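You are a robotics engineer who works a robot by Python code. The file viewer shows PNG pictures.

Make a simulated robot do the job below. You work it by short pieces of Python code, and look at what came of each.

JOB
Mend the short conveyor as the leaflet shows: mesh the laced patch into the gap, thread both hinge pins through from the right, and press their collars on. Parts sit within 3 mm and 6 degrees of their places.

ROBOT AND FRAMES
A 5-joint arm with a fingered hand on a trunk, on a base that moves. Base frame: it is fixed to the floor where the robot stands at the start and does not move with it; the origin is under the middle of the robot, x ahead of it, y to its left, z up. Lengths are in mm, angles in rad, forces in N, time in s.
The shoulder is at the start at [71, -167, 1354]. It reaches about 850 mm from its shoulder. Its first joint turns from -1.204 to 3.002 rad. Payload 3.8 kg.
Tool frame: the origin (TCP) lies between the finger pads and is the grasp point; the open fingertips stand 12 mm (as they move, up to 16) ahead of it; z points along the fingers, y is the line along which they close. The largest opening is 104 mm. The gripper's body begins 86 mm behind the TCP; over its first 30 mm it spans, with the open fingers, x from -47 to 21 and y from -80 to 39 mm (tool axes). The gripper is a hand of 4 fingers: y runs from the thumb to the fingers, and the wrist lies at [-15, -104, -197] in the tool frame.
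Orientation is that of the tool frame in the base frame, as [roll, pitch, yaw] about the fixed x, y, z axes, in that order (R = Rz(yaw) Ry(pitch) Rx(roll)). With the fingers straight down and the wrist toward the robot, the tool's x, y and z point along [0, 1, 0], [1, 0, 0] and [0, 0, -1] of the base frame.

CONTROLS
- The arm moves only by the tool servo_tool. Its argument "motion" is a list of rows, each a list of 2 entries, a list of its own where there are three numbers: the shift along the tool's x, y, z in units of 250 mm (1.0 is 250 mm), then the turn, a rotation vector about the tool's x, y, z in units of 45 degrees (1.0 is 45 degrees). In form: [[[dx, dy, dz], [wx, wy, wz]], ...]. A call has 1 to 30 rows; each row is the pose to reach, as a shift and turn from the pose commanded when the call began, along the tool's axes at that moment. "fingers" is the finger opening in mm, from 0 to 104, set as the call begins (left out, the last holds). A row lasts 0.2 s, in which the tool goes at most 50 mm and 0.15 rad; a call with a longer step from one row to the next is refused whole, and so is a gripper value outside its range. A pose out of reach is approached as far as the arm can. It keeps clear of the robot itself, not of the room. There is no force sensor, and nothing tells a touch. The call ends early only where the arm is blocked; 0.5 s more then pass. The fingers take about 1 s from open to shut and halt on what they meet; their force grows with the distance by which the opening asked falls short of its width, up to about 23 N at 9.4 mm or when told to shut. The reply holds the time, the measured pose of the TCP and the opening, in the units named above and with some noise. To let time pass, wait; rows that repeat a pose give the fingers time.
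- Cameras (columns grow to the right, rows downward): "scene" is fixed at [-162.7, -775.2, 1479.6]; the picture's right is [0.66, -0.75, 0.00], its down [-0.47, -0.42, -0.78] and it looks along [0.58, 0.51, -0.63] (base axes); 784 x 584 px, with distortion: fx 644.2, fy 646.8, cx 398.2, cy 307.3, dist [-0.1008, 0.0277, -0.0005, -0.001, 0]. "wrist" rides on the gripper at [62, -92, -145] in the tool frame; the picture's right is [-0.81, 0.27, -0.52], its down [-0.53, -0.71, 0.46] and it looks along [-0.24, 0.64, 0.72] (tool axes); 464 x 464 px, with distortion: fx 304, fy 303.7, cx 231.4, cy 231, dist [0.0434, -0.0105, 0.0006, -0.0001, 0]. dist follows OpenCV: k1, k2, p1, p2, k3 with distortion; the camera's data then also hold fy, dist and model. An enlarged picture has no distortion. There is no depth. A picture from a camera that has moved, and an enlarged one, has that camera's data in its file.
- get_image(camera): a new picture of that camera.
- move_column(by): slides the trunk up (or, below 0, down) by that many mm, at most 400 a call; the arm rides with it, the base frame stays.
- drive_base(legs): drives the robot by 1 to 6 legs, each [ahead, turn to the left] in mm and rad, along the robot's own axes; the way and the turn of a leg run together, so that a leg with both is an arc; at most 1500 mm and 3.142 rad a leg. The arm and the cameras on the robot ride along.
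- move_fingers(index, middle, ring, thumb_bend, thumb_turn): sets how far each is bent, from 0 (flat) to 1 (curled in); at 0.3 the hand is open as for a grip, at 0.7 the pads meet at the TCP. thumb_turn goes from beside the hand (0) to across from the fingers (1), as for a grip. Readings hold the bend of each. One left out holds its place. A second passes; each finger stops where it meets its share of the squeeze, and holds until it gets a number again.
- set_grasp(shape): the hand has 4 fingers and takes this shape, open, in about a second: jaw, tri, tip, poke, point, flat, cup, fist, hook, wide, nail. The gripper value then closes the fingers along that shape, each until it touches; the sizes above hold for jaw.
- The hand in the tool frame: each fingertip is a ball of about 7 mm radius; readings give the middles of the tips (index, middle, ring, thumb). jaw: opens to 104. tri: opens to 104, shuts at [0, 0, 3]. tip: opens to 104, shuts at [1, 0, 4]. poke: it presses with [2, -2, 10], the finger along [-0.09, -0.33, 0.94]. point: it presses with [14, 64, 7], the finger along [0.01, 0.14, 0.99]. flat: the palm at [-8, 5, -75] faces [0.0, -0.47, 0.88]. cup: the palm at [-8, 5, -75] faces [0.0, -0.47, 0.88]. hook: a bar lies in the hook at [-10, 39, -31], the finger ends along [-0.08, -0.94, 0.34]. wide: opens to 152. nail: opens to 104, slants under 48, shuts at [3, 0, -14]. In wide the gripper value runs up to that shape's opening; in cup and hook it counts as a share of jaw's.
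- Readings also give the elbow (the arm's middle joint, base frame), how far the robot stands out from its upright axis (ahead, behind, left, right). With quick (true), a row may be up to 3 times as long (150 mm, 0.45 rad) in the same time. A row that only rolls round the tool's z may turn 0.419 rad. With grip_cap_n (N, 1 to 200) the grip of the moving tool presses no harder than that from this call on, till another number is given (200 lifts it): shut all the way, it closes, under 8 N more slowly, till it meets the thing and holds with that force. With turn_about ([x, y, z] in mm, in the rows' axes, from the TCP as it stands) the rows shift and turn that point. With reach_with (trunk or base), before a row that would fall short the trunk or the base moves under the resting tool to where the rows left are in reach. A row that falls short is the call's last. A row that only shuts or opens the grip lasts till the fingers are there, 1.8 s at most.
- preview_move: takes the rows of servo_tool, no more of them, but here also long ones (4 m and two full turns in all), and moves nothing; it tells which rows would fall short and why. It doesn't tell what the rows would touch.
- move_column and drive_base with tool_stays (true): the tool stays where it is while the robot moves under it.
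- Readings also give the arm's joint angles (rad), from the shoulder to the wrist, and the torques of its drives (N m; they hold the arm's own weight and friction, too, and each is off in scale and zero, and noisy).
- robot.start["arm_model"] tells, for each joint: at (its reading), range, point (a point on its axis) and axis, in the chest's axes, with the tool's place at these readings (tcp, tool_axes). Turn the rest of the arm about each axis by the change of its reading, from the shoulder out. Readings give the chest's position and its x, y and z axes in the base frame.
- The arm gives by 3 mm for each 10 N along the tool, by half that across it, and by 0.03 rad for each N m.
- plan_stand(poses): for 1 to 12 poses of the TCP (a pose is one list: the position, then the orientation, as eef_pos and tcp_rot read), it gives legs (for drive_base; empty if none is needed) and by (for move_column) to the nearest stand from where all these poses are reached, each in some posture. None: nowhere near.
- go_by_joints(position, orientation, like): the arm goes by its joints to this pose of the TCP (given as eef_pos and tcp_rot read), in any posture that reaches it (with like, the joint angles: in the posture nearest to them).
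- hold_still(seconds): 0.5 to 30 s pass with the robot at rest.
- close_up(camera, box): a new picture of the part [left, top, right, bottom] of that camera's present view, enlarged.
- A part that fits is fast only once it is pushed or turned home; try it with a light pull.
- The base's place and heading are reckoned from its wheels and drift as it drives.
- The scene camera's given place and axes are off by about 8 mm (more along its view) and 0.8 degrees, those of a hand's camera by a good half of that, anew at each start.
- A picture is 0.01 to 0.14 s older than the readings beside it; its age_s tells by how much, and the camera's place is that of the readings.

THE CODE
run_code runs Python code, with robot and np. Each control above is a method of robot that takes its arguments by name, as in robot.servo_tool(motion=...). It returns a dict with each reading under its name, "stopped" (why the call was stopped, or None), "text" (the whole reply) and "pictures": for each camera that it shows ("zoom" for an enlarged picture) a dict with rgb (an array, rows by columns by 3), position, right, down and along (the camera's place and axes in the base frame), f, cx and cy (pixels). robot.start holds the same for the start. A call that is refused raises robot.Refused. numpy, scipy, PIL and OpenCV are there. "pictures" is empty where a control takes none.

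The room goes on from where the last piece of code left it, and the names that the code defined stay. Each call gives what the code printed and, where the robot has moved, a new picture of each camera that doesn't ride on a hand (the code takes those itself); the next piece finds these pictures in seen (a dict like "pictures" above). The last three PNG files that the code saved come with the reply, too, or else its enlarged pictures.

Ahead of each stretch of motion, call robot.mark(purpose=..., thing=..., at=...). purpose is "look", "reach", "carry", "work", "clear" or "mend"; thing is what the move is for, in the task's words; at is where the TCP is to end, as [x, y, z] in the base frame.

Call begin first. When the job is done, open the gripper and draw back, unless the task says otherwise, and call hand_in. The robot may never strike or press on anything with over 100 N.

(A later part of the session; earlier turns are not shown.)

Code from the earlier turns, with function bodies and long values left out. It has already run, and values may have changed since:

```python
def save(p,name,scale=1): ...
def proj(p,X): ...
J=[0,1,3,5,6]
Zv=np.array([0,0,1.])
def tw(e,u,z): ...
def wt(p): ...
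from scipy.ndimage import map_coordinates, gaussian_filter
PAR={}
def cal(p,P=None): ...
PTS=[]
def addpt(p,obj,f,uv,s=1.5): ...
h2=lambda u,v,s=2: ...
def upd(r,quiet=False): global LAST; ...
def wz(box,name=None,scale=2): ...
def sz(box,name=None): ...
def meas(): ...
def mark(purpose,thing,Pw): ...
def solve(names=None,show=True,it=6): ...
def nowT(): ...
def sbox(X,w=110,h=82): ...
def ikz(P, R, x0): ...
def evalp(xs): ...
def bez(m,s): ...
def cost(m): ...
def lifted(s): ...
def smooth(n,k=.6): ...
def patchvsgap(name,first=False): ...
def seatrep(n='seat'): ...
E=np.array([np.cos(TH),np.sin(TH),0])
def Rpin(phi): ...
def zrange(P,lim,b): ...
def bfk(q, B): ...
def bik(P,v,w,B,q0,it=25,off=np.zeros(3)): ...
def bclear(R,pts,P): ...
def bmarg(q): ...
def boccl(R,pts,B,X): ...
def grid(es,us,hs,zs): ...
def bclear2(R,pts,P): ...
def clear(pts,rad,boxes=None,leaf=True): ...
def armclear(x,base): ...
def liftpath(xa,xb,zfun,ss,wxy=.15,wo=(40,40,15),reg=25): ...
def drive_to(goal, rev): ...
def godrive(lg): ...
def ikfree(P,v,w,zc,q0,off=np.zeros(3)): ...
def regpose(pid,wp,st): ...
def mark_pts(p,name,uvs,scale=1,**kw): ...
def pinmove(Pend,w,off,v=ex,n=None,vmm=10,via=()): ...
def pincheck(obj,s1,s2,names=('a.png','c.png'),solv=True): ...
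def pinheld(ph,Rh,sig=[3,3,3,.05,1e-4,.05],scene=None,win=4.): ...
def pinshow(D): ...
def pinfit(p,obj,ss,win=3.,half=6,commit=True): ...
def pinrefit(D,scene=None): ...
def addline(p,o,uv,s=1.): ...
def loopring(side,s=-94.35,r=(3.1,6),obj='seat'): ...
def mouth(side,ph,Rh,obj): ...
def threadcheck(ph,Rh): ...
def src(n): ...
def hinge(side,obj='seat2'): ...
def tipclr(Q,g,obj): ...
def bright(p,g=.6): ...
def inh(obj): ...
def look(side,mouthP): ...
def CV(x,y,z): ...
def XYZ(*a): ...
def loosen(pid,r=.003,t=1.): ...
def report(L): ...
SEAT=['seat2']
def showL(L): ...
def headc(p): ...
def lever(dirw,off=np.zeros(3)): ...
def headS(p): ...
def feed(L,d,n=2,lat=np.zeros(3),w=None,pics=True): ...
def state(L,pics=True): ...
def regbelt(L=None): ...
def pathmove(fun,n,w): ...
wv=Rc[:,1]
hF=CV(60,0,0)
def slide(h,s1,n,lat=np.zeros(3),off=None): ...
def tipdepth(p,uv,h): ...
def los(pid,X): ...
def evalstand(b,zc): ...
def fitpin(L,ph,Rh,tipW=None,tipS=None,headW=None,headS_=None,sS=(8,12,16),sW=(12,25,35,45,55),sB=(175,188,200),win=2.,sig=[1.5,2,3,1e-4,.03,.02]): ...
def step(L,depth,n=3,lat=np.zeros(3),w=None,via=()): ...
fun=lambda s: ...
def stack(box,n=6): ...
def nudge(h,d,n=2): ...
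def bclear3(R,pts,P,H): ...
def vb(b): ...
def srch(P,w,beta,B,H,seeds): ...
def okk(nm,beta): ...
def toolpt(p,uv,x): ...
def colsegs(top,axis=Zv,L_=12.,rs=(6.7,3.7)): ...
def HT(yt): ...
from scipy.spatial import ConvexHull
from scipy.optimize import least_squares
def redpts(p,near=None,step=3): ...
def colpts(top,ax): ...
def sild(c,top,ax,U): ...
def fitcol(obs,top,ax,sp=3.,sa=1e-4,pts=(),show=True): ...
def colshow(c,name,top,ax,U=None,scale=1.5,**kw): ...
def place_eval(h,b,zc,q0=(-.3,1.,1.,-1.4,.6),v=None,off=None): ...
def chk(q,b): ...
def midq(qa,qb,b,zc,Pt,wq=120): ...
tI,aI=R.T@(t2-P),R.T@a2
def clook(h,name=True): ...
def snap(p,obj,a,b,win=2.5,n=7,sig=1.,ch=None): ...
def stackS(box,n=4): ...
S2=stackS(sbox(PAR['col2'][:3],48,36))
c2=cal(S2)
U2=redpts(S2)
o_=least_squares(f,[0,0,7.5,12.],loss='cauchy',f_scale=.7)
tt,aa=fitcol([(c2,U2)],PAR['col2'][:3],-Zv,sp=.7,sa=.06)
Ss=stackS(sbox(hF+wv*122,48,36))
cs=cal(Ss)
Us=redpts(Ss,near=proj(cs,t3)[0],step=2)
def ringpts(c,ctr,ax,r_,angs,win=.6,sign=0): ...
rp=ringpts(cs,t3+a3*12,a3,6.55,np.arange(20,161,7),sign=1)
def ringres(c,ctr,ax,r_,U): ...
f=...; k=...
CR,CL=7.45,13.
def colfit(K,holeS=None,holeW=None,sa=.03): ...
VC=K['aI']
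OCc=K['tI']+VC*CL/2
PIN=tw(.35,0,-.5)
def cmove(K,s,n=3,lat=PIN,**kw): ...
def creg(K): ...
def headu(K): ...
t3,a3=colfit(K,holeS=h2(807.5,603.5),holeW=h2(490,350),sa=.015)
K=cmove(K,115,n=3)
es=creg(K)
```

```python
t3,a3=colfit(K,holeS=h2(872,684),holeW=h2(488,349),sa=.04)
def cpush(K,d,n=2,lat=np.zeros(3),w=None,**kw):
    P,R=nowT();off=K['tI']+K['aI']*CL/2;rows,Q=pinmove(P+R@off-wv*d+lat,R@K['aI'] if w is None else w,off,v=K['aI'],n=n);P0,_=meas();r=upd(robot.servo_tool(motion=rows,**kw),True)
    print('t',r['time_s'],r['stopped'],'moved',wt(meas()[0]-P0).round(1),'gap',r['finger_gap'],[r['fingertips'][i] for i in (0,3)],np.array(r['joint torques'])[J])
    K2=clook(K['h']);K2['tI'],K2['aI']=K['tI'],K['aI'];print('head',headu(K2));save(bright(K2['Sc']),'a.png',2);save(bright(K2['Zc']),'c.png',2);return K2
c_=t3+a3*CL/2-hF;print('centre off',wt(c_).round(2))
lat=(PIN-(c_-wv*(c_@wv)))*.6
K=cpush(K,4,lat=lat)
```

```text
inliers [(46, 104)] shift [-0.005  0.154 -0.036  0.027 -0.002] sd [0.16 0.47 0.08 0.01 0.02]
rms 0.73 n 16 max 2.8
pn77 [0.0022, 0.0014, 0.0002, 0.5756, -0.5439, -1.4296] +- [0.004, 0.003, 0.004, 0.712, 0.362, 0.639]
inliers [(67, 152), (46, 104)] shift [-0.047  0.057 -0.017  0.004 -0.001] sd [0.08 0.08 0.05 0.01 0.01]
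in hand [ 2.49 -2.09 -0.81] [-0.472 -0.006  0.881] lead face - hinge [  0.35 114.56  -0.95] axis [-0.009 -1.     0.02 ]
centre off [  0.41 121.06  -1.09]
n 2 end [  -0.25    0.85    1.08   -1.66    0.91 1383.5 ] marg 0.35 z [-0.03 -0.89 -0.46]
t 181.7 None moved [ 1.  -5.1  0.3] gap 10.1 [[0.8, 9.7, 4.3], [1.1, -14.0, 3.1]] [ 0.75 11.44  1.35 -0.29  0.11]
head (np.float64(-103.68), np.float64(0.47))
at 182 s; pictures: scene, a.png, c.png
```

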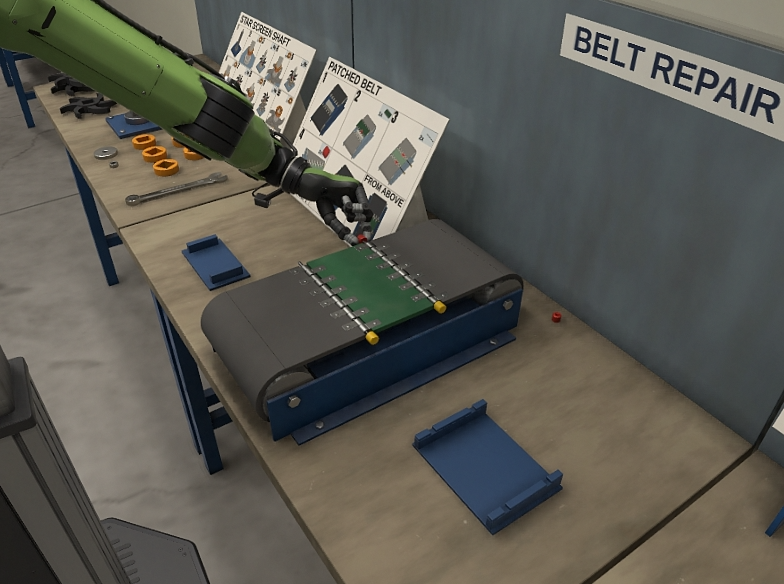

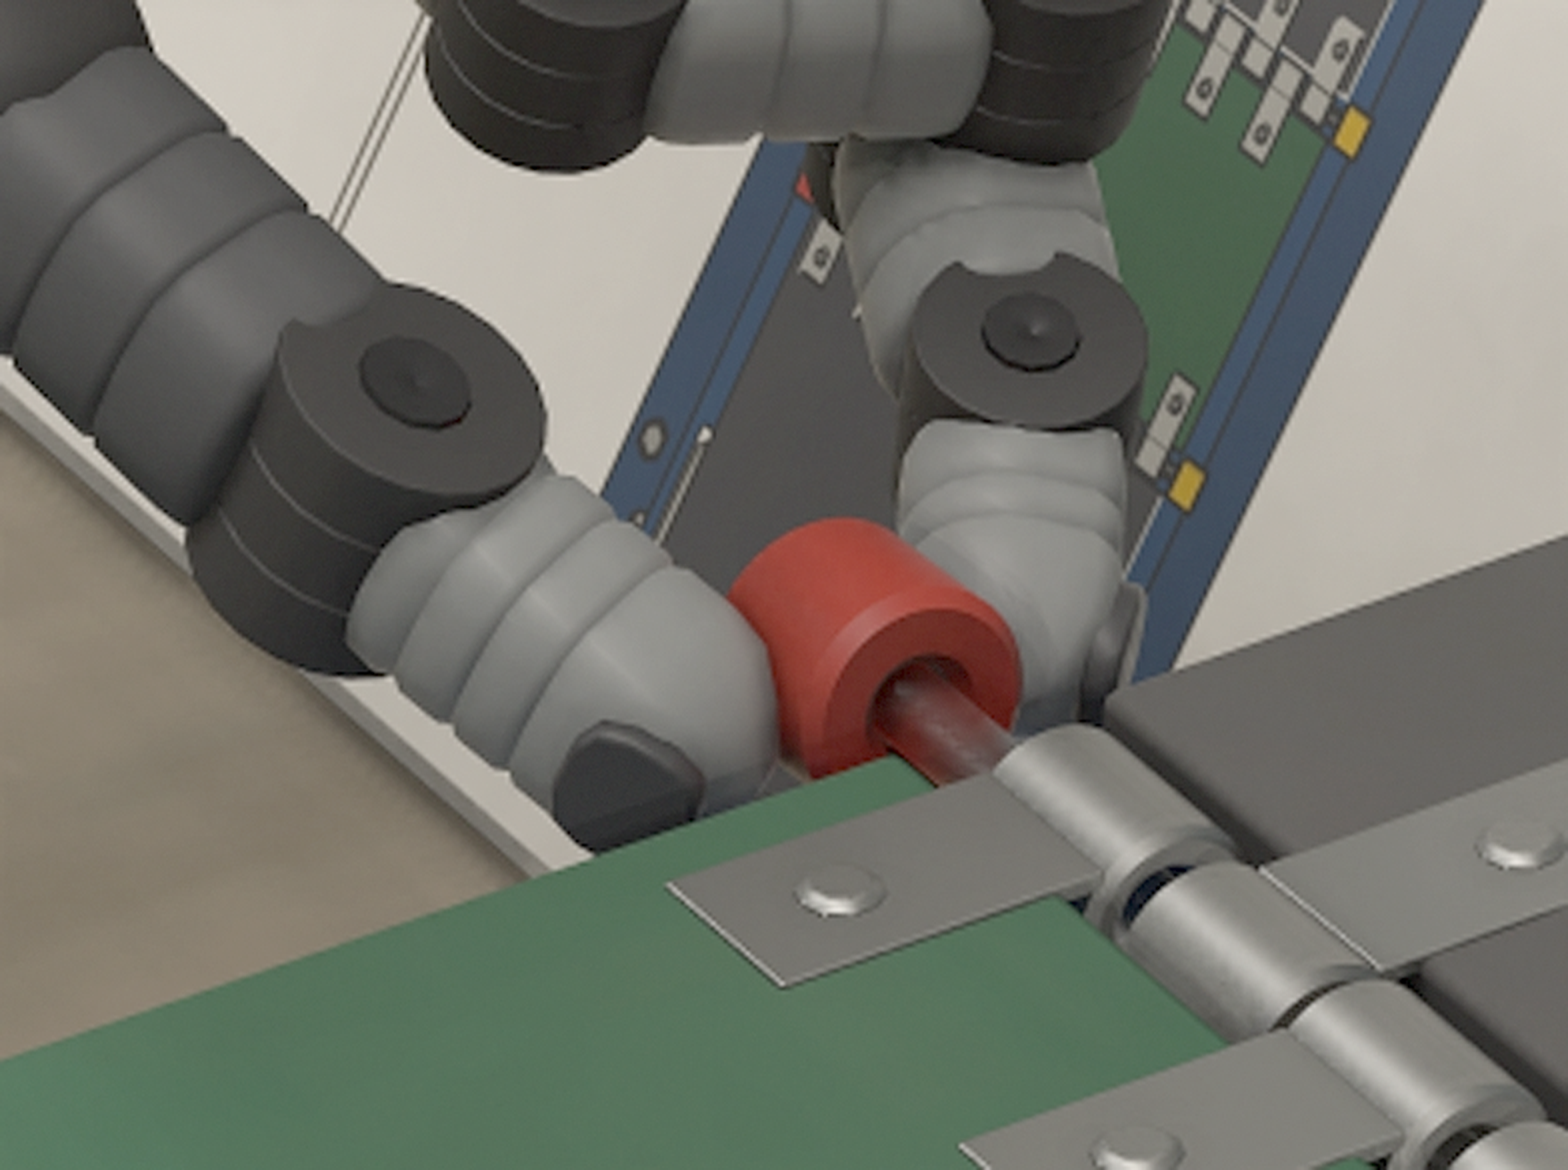

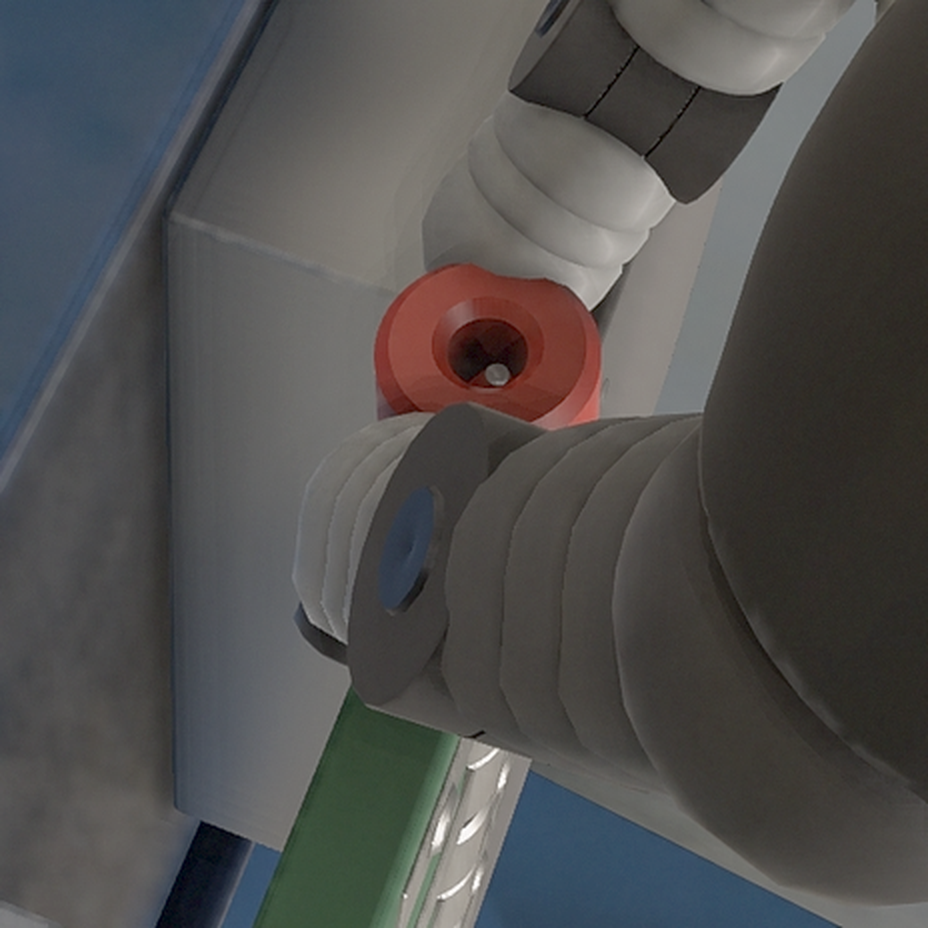

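```python
es=creg(K);t3,a3=colfit(K,holeS=None,holeW=h2(488,344),sa=.06)
K=cpush(K,3.5,lat=tw(0,0,.6))
```

```text
[-0.8 -0.8 -0.8 -0.8 -0.9 -0.8 -0.9] | [-0.7 -0.7 -0.7 -0.7 -0.8 -0.8 -0.9] | [-0.1  0.   0.  -0.  -0.   0.  -0. ] | [ 0.1  0.1  0.1  0.   0.  -0.  -0. ] | 
inliers [(43, 104)] shift [ 0.143  0.399 -0.041  0.06  -0.008] sd [0.16 0.48 0.08 0.01 0.02]
inliers [(56, 148), (38, 104)] shift [ 0.38  -0.515 -0.249  0.055 -0.055] sd [0.1  0.09 0.06 0.02 0.01]
in hand [ 2.58 -1.44 -0.57] [-0.561 -0.014  0.827] lead face - hinge [  0.69 109.49  -0.21] axis [-0.012 -0.992  0.123]
n 2 end [  -0.27    0.85    1.09   -1.65    0.92 1383.5 ] marg 0.35 z [-0.02 -0.89 -0.45]
t 182.5 None moved [-0.1 -3.2 -0.6] gap 10.1 [[0.8, 9.7, 4.3], [1.1, -14.0, 3.1]] [ 0.83 10.92  1.59 -0.34  0.1 ]
head (np.float64(-105.24), np.float64(0.5))
at 183 s; pictures: scene, a.png, c.png
```

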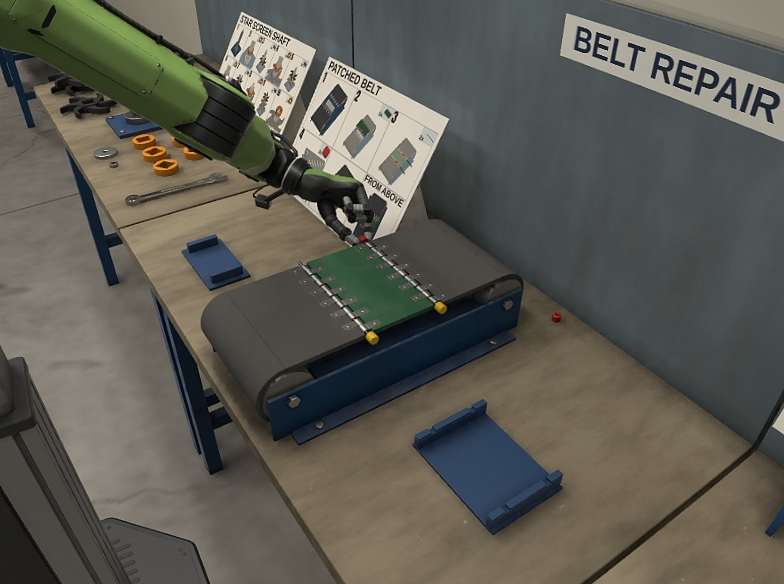

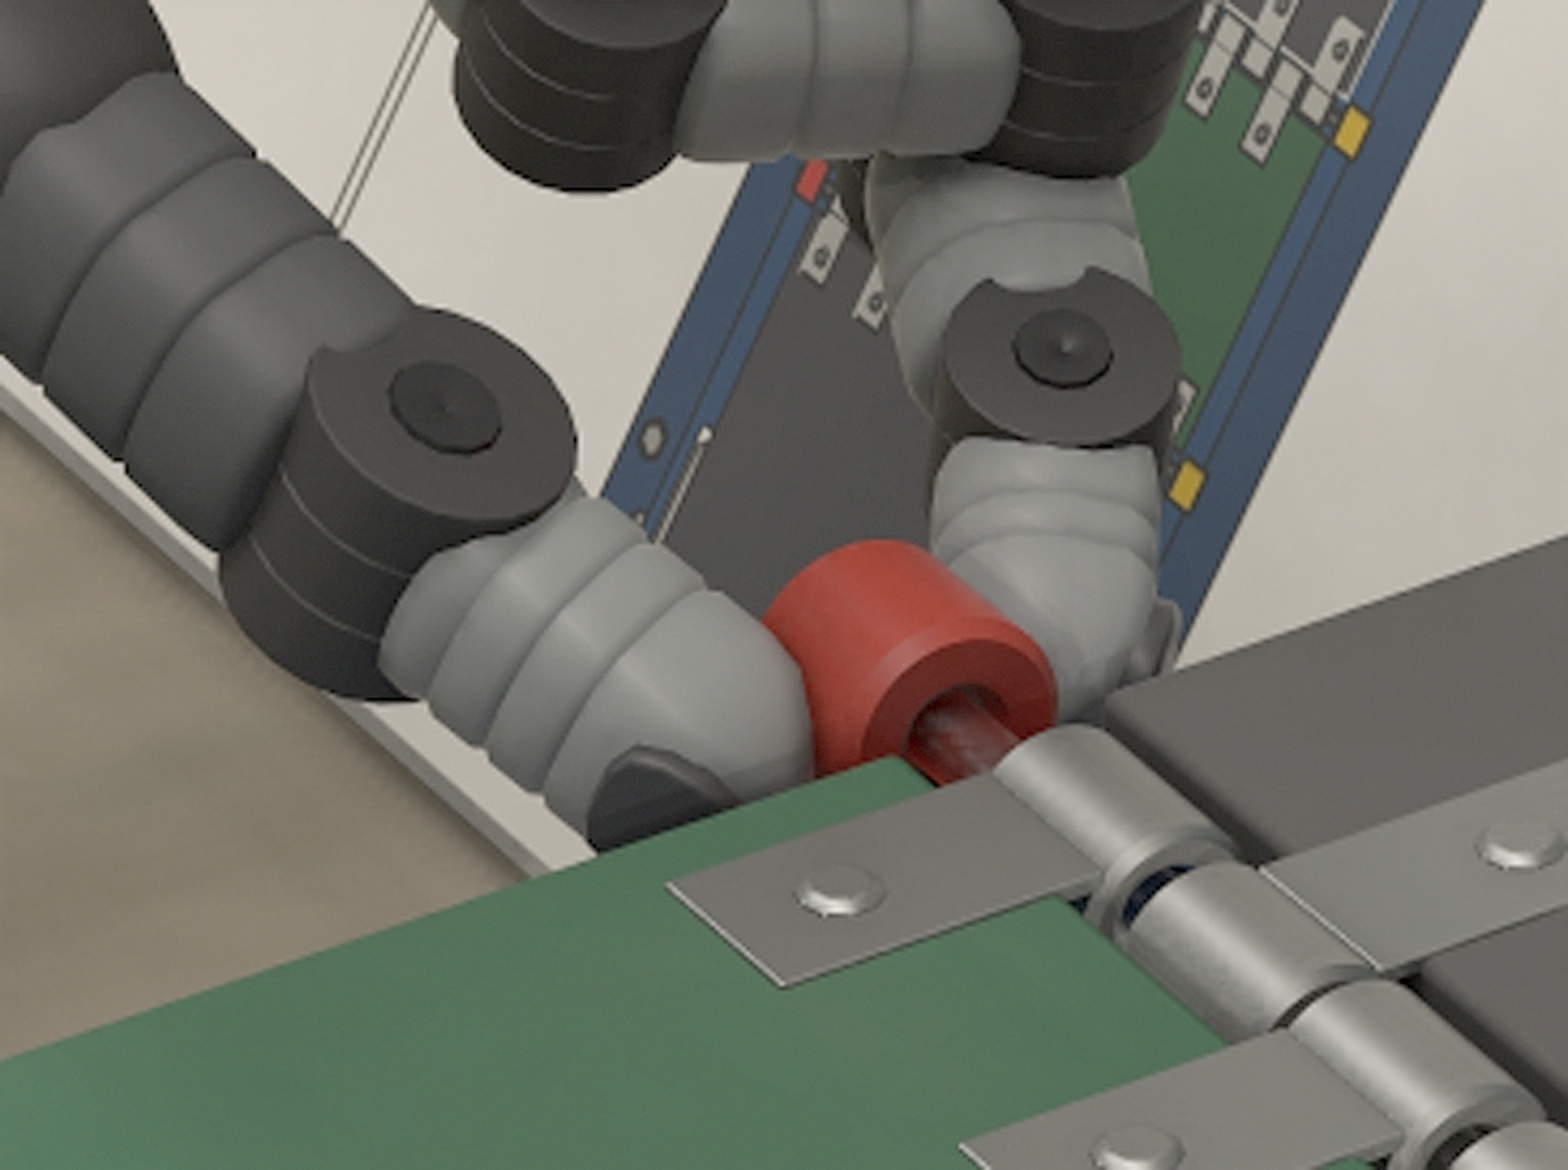

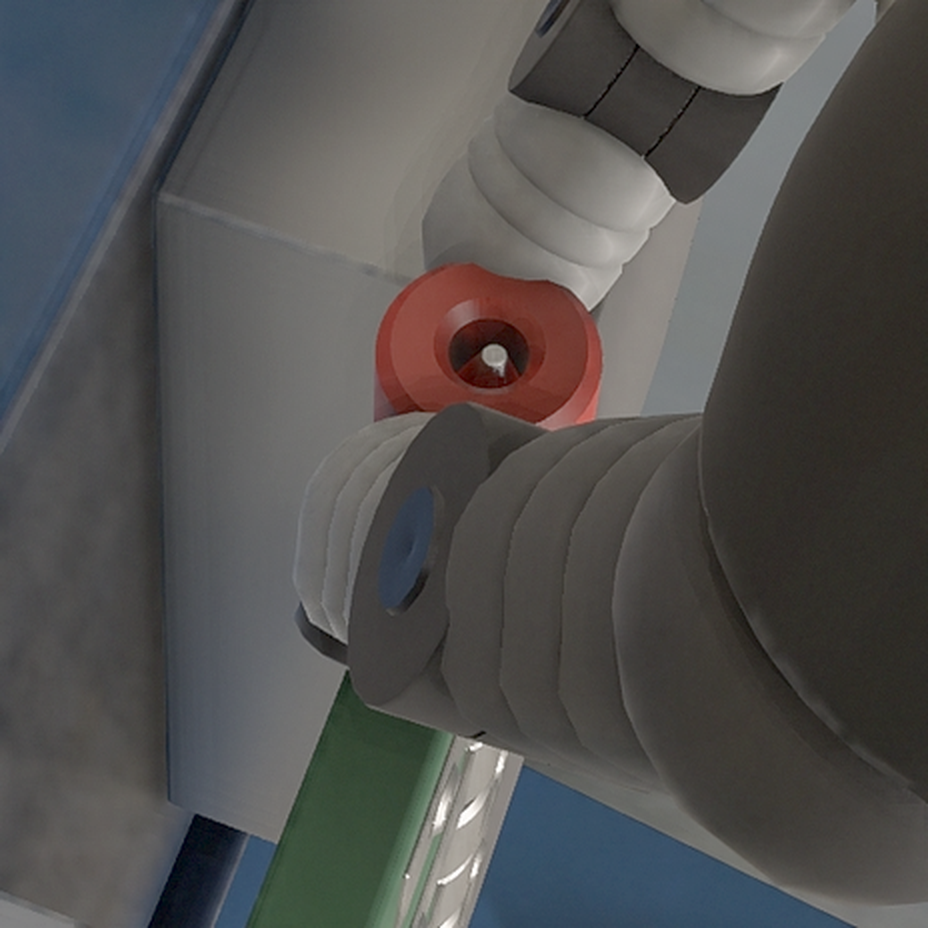

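```python
K=cpush(K,4,lat=tw(0,0,.3))
```

```text
n 2 end [  -0.29    0.86    1.1    -1.66    0.94 1383.5 ] marg 0.35 z [-0.02 -0.89 -0.46]
t 183.4 None moved [ 0.3 -4.4 -0.1] gap 10.2 [[0.8, 9.7, 4.3], [1.1, -14.0, 3.1]] [ 0.39 10.92  1.73 -0.48  0.1 ]
head (np.float64(-107.36), np.float64(0.53))
at 183 s; pictures: scene, a.png, c.png
```

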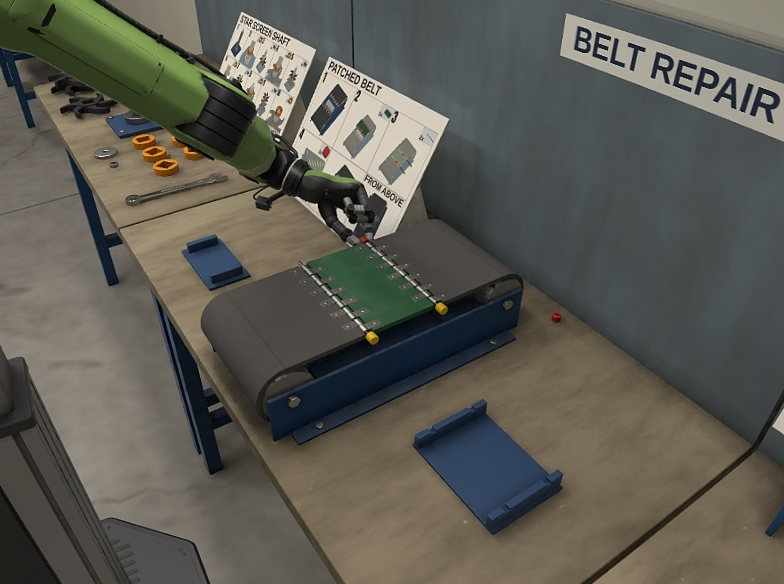

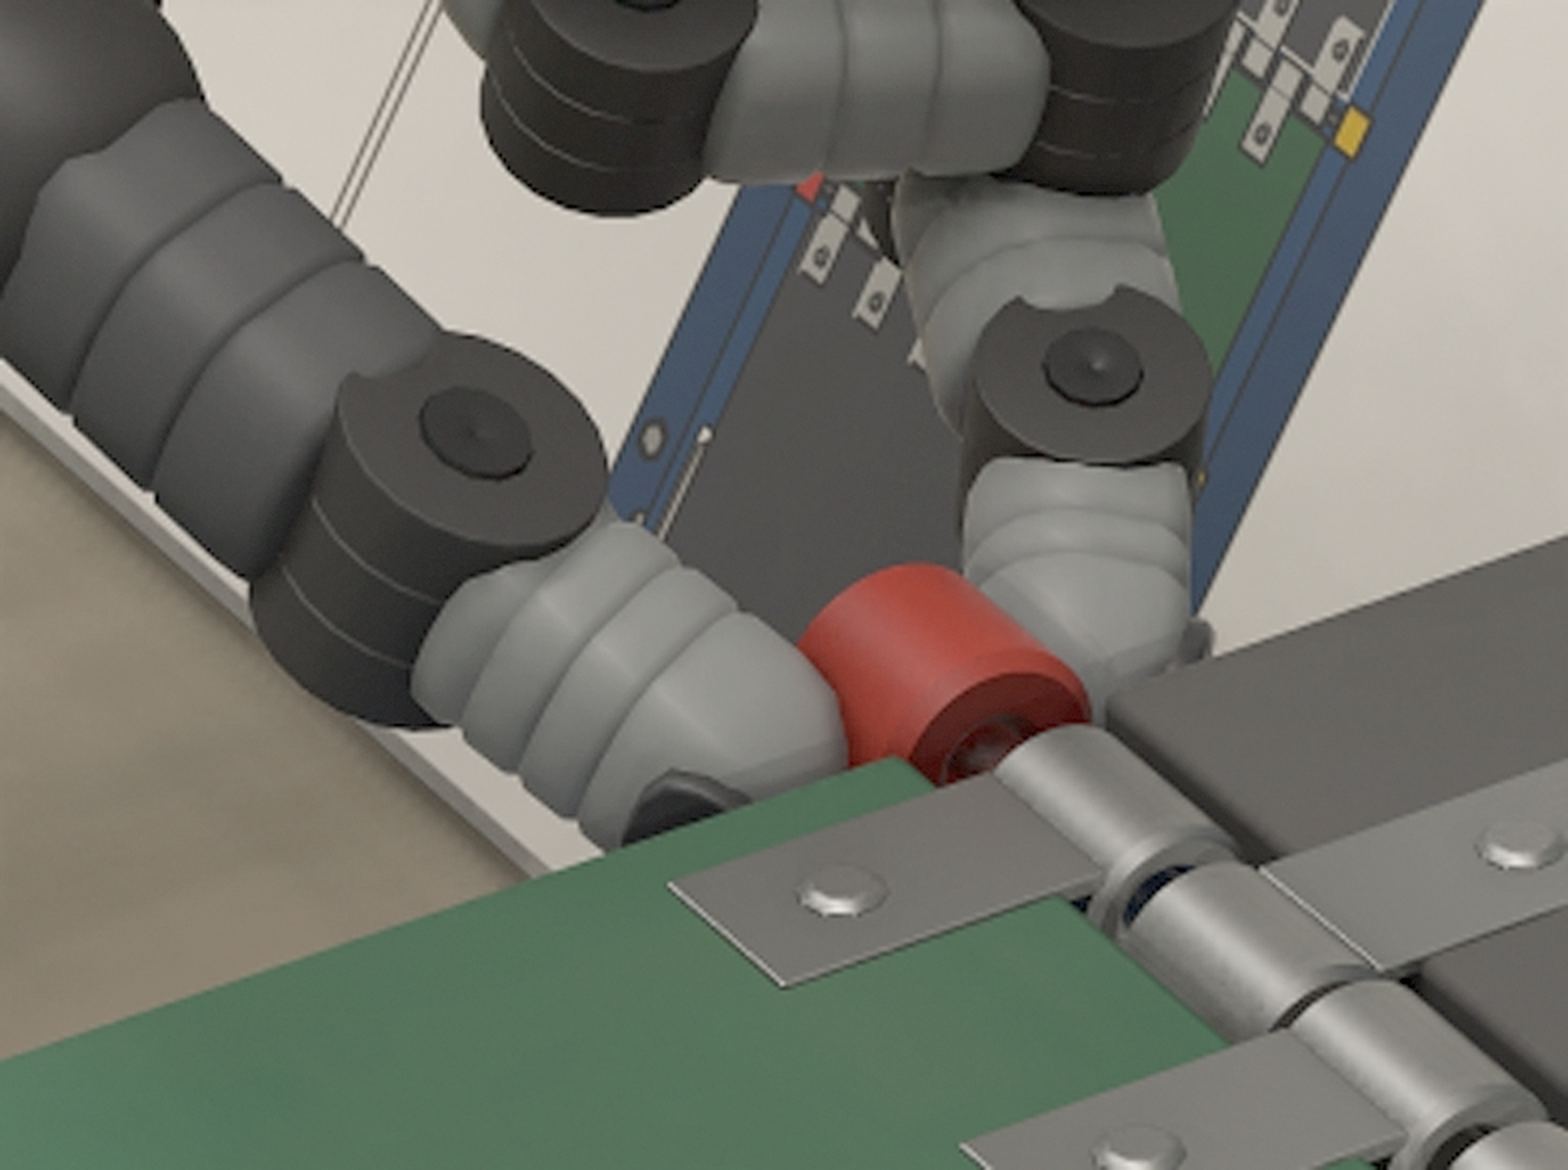

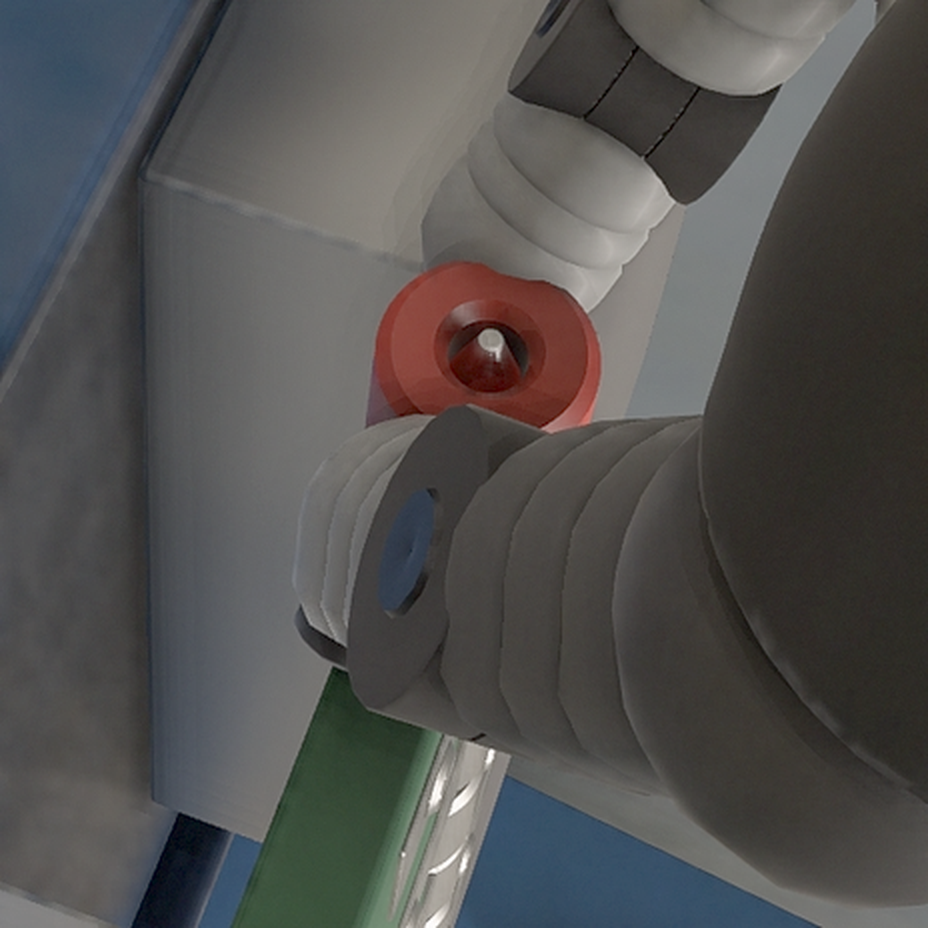

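```python
def tippx(K):
    a=gaussian_filter(K['Zc']['rgb'].astype(float)[...,2],2);y0,x0_=150,220;sub=a[y0:200,x0_:270];m=sub>(sub.max()+np.median(sub))/2;y,x=np.nonzero(m);return np.array([x.mean()+x0_,y.mean()+y0]).round(1)
def colu(K):
    U=redpts(K['Sc'],near=proj(cal(K['Sc']),K['h']+wv*110)[0]);cs=cal(K['Sc']);k=U[:,1]<np.percentile(U[:,1],45)
    o=least_squares(lambda v:sild(cs,K['h']+wv*v[0]+PIN+E*v[1],-wv,U[k]),[115,0],loss='cauchy',f_scale=1.);return o.x.round(2),np.median(np.abs(o.fun)).round(2)
print(tippx(K),colu(K))
K=cpush(K,-1.5);print(tippx(K),colu(K))
```

```text
[245.1 170.9] (array([114.91,   0.61]), np.float64(0.15))
n 2 end [  -0.28    0.85    1.1    -1.65    0.93 1382.4 ] marg 0.35 z [-0.02 -0.89 -0.45]
t 184.0 None moved [-1.   1.   0.3] gap 10.2 [[0.8, 9.7, 4.3], [1.1, -14.0, 3.1]] [ 1.16 10.73  1.41 -0.44  0.02]
head (np.float64(-106.88), np.float64(0.5))
[246.3 172.5] (array([115.56,   0.57]), np.float64(0.12))
at 184 s; pictures: scene, a.png, c.png
```

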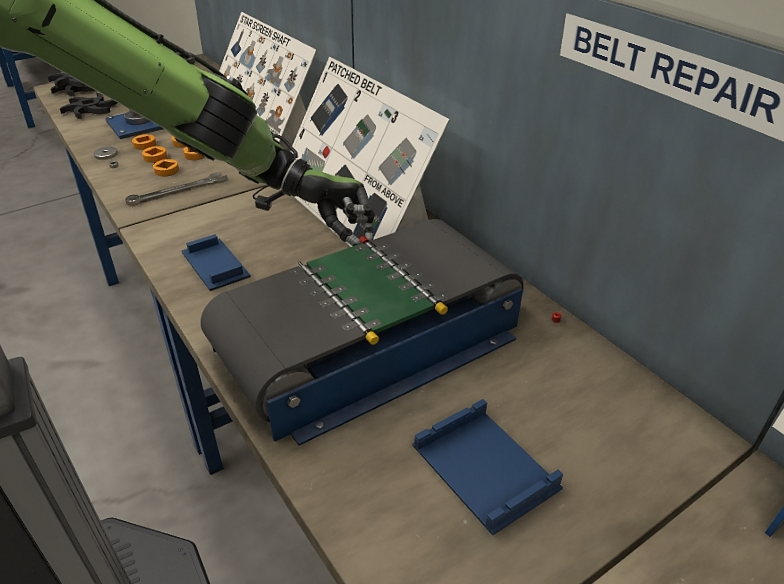

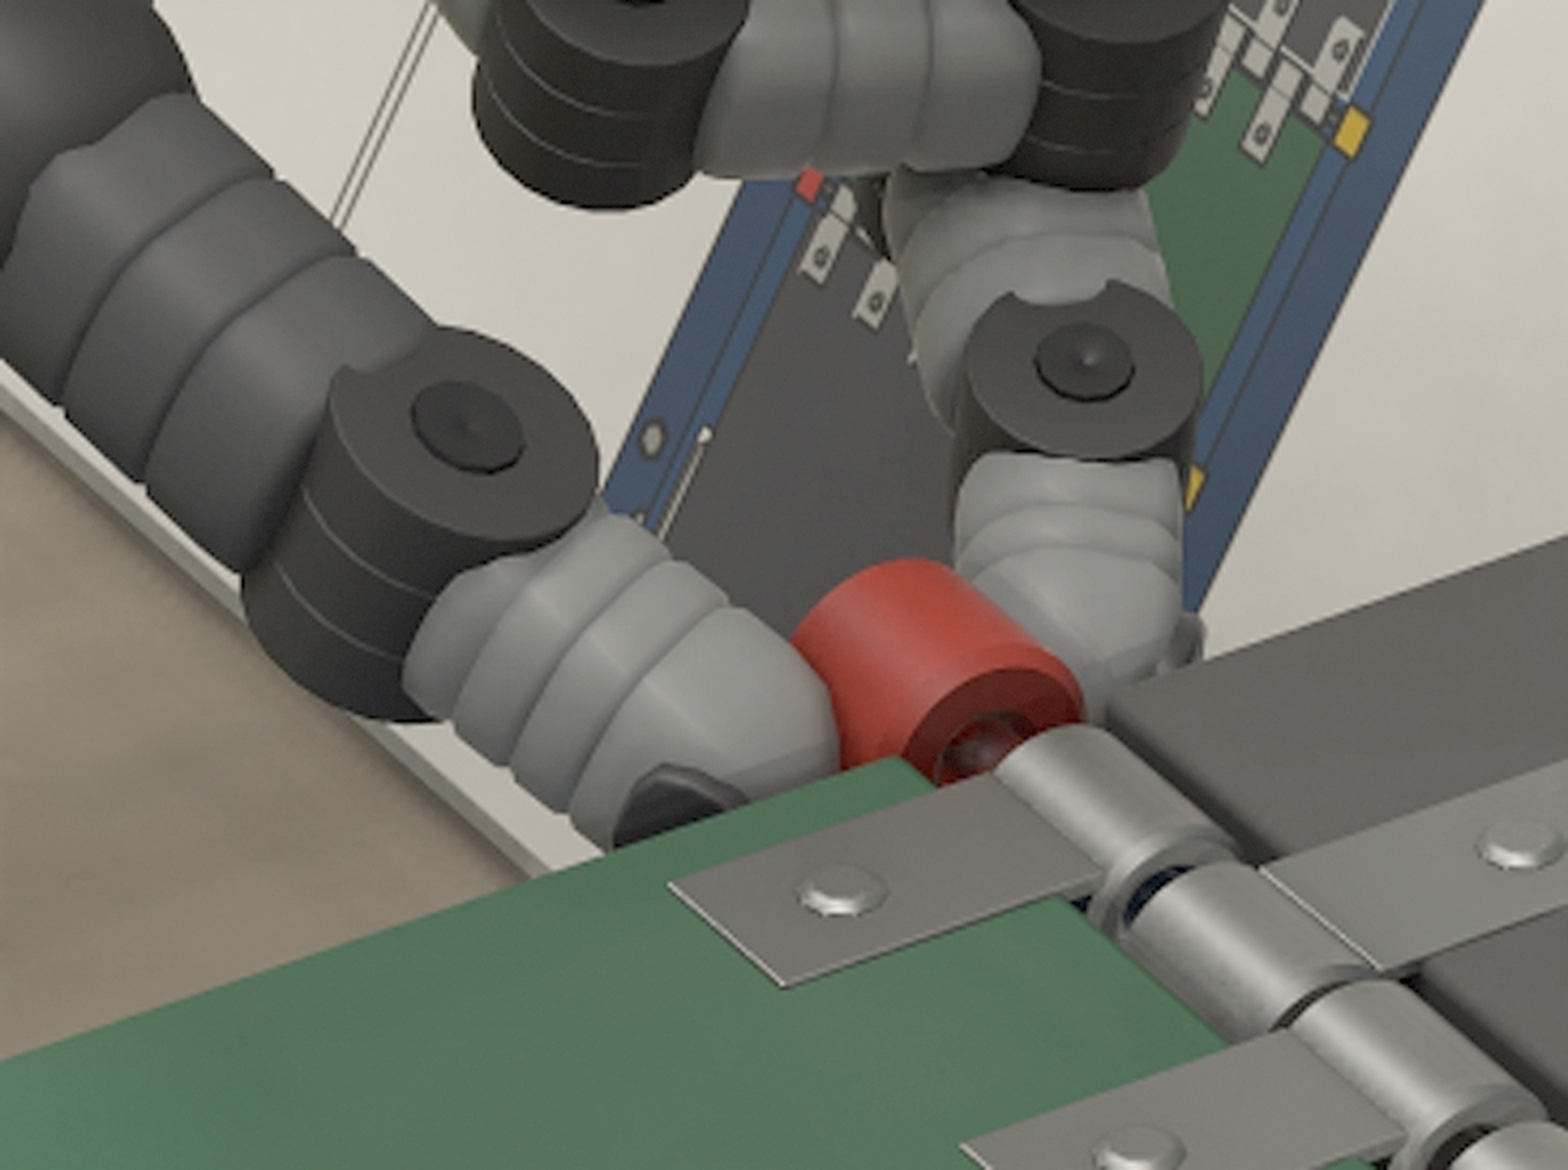

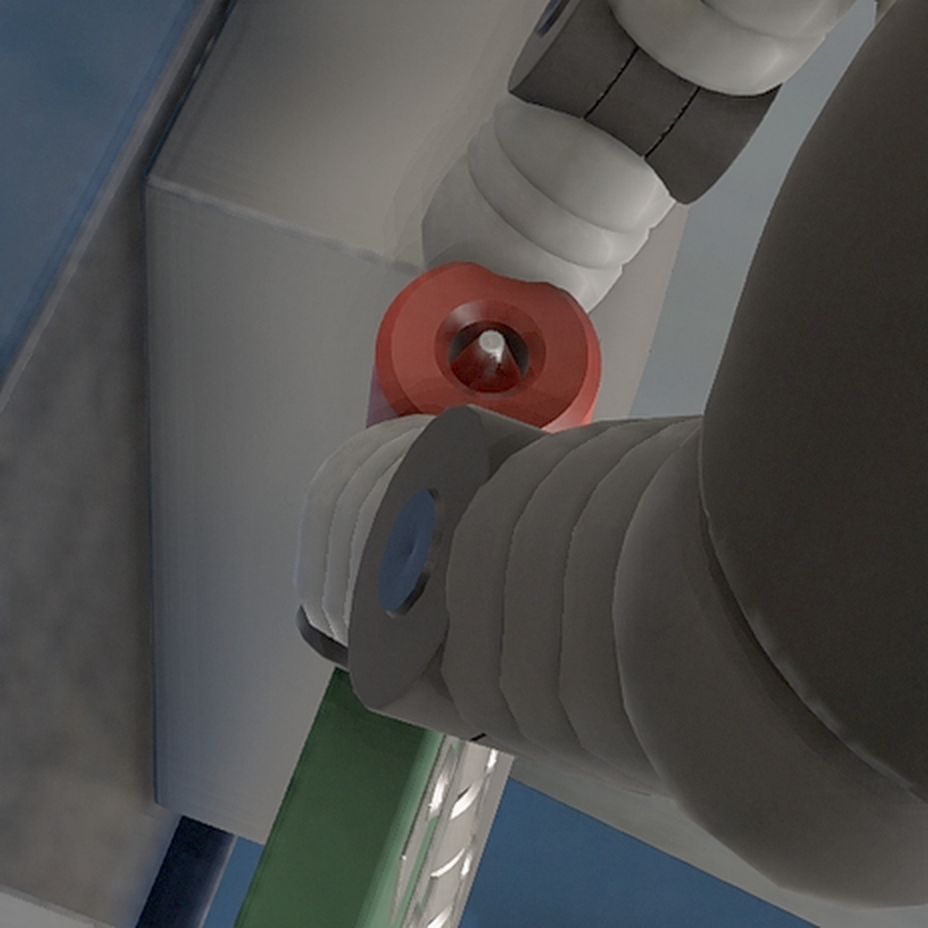

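```python
K=cpush(K,2.8);print(tippx(K),colu(K));save(bright(K['Sh']),'b.png')
```

```text
n 2 end [  -0.3     0.86    1.11   -1.65    0.95 1382.4 ] marg 0.35 z [-0.01 -0.89 -0.46]
t 184.9 None moved [1.1 0.2 1.9] gap 9.2 [[0.8, 9.7, 4.3], [1.1, -14.0, 3.1]] [ 0.14 10.84  0.23 -0.66 -0.01]
head (np.float64(-107.7), np.float64(0.67))
[244.9 171.7] (array([114.38,   0.53]), np.float64(0.14))
at 185 s; pictures: scene, a.png, c.png, b.png
```

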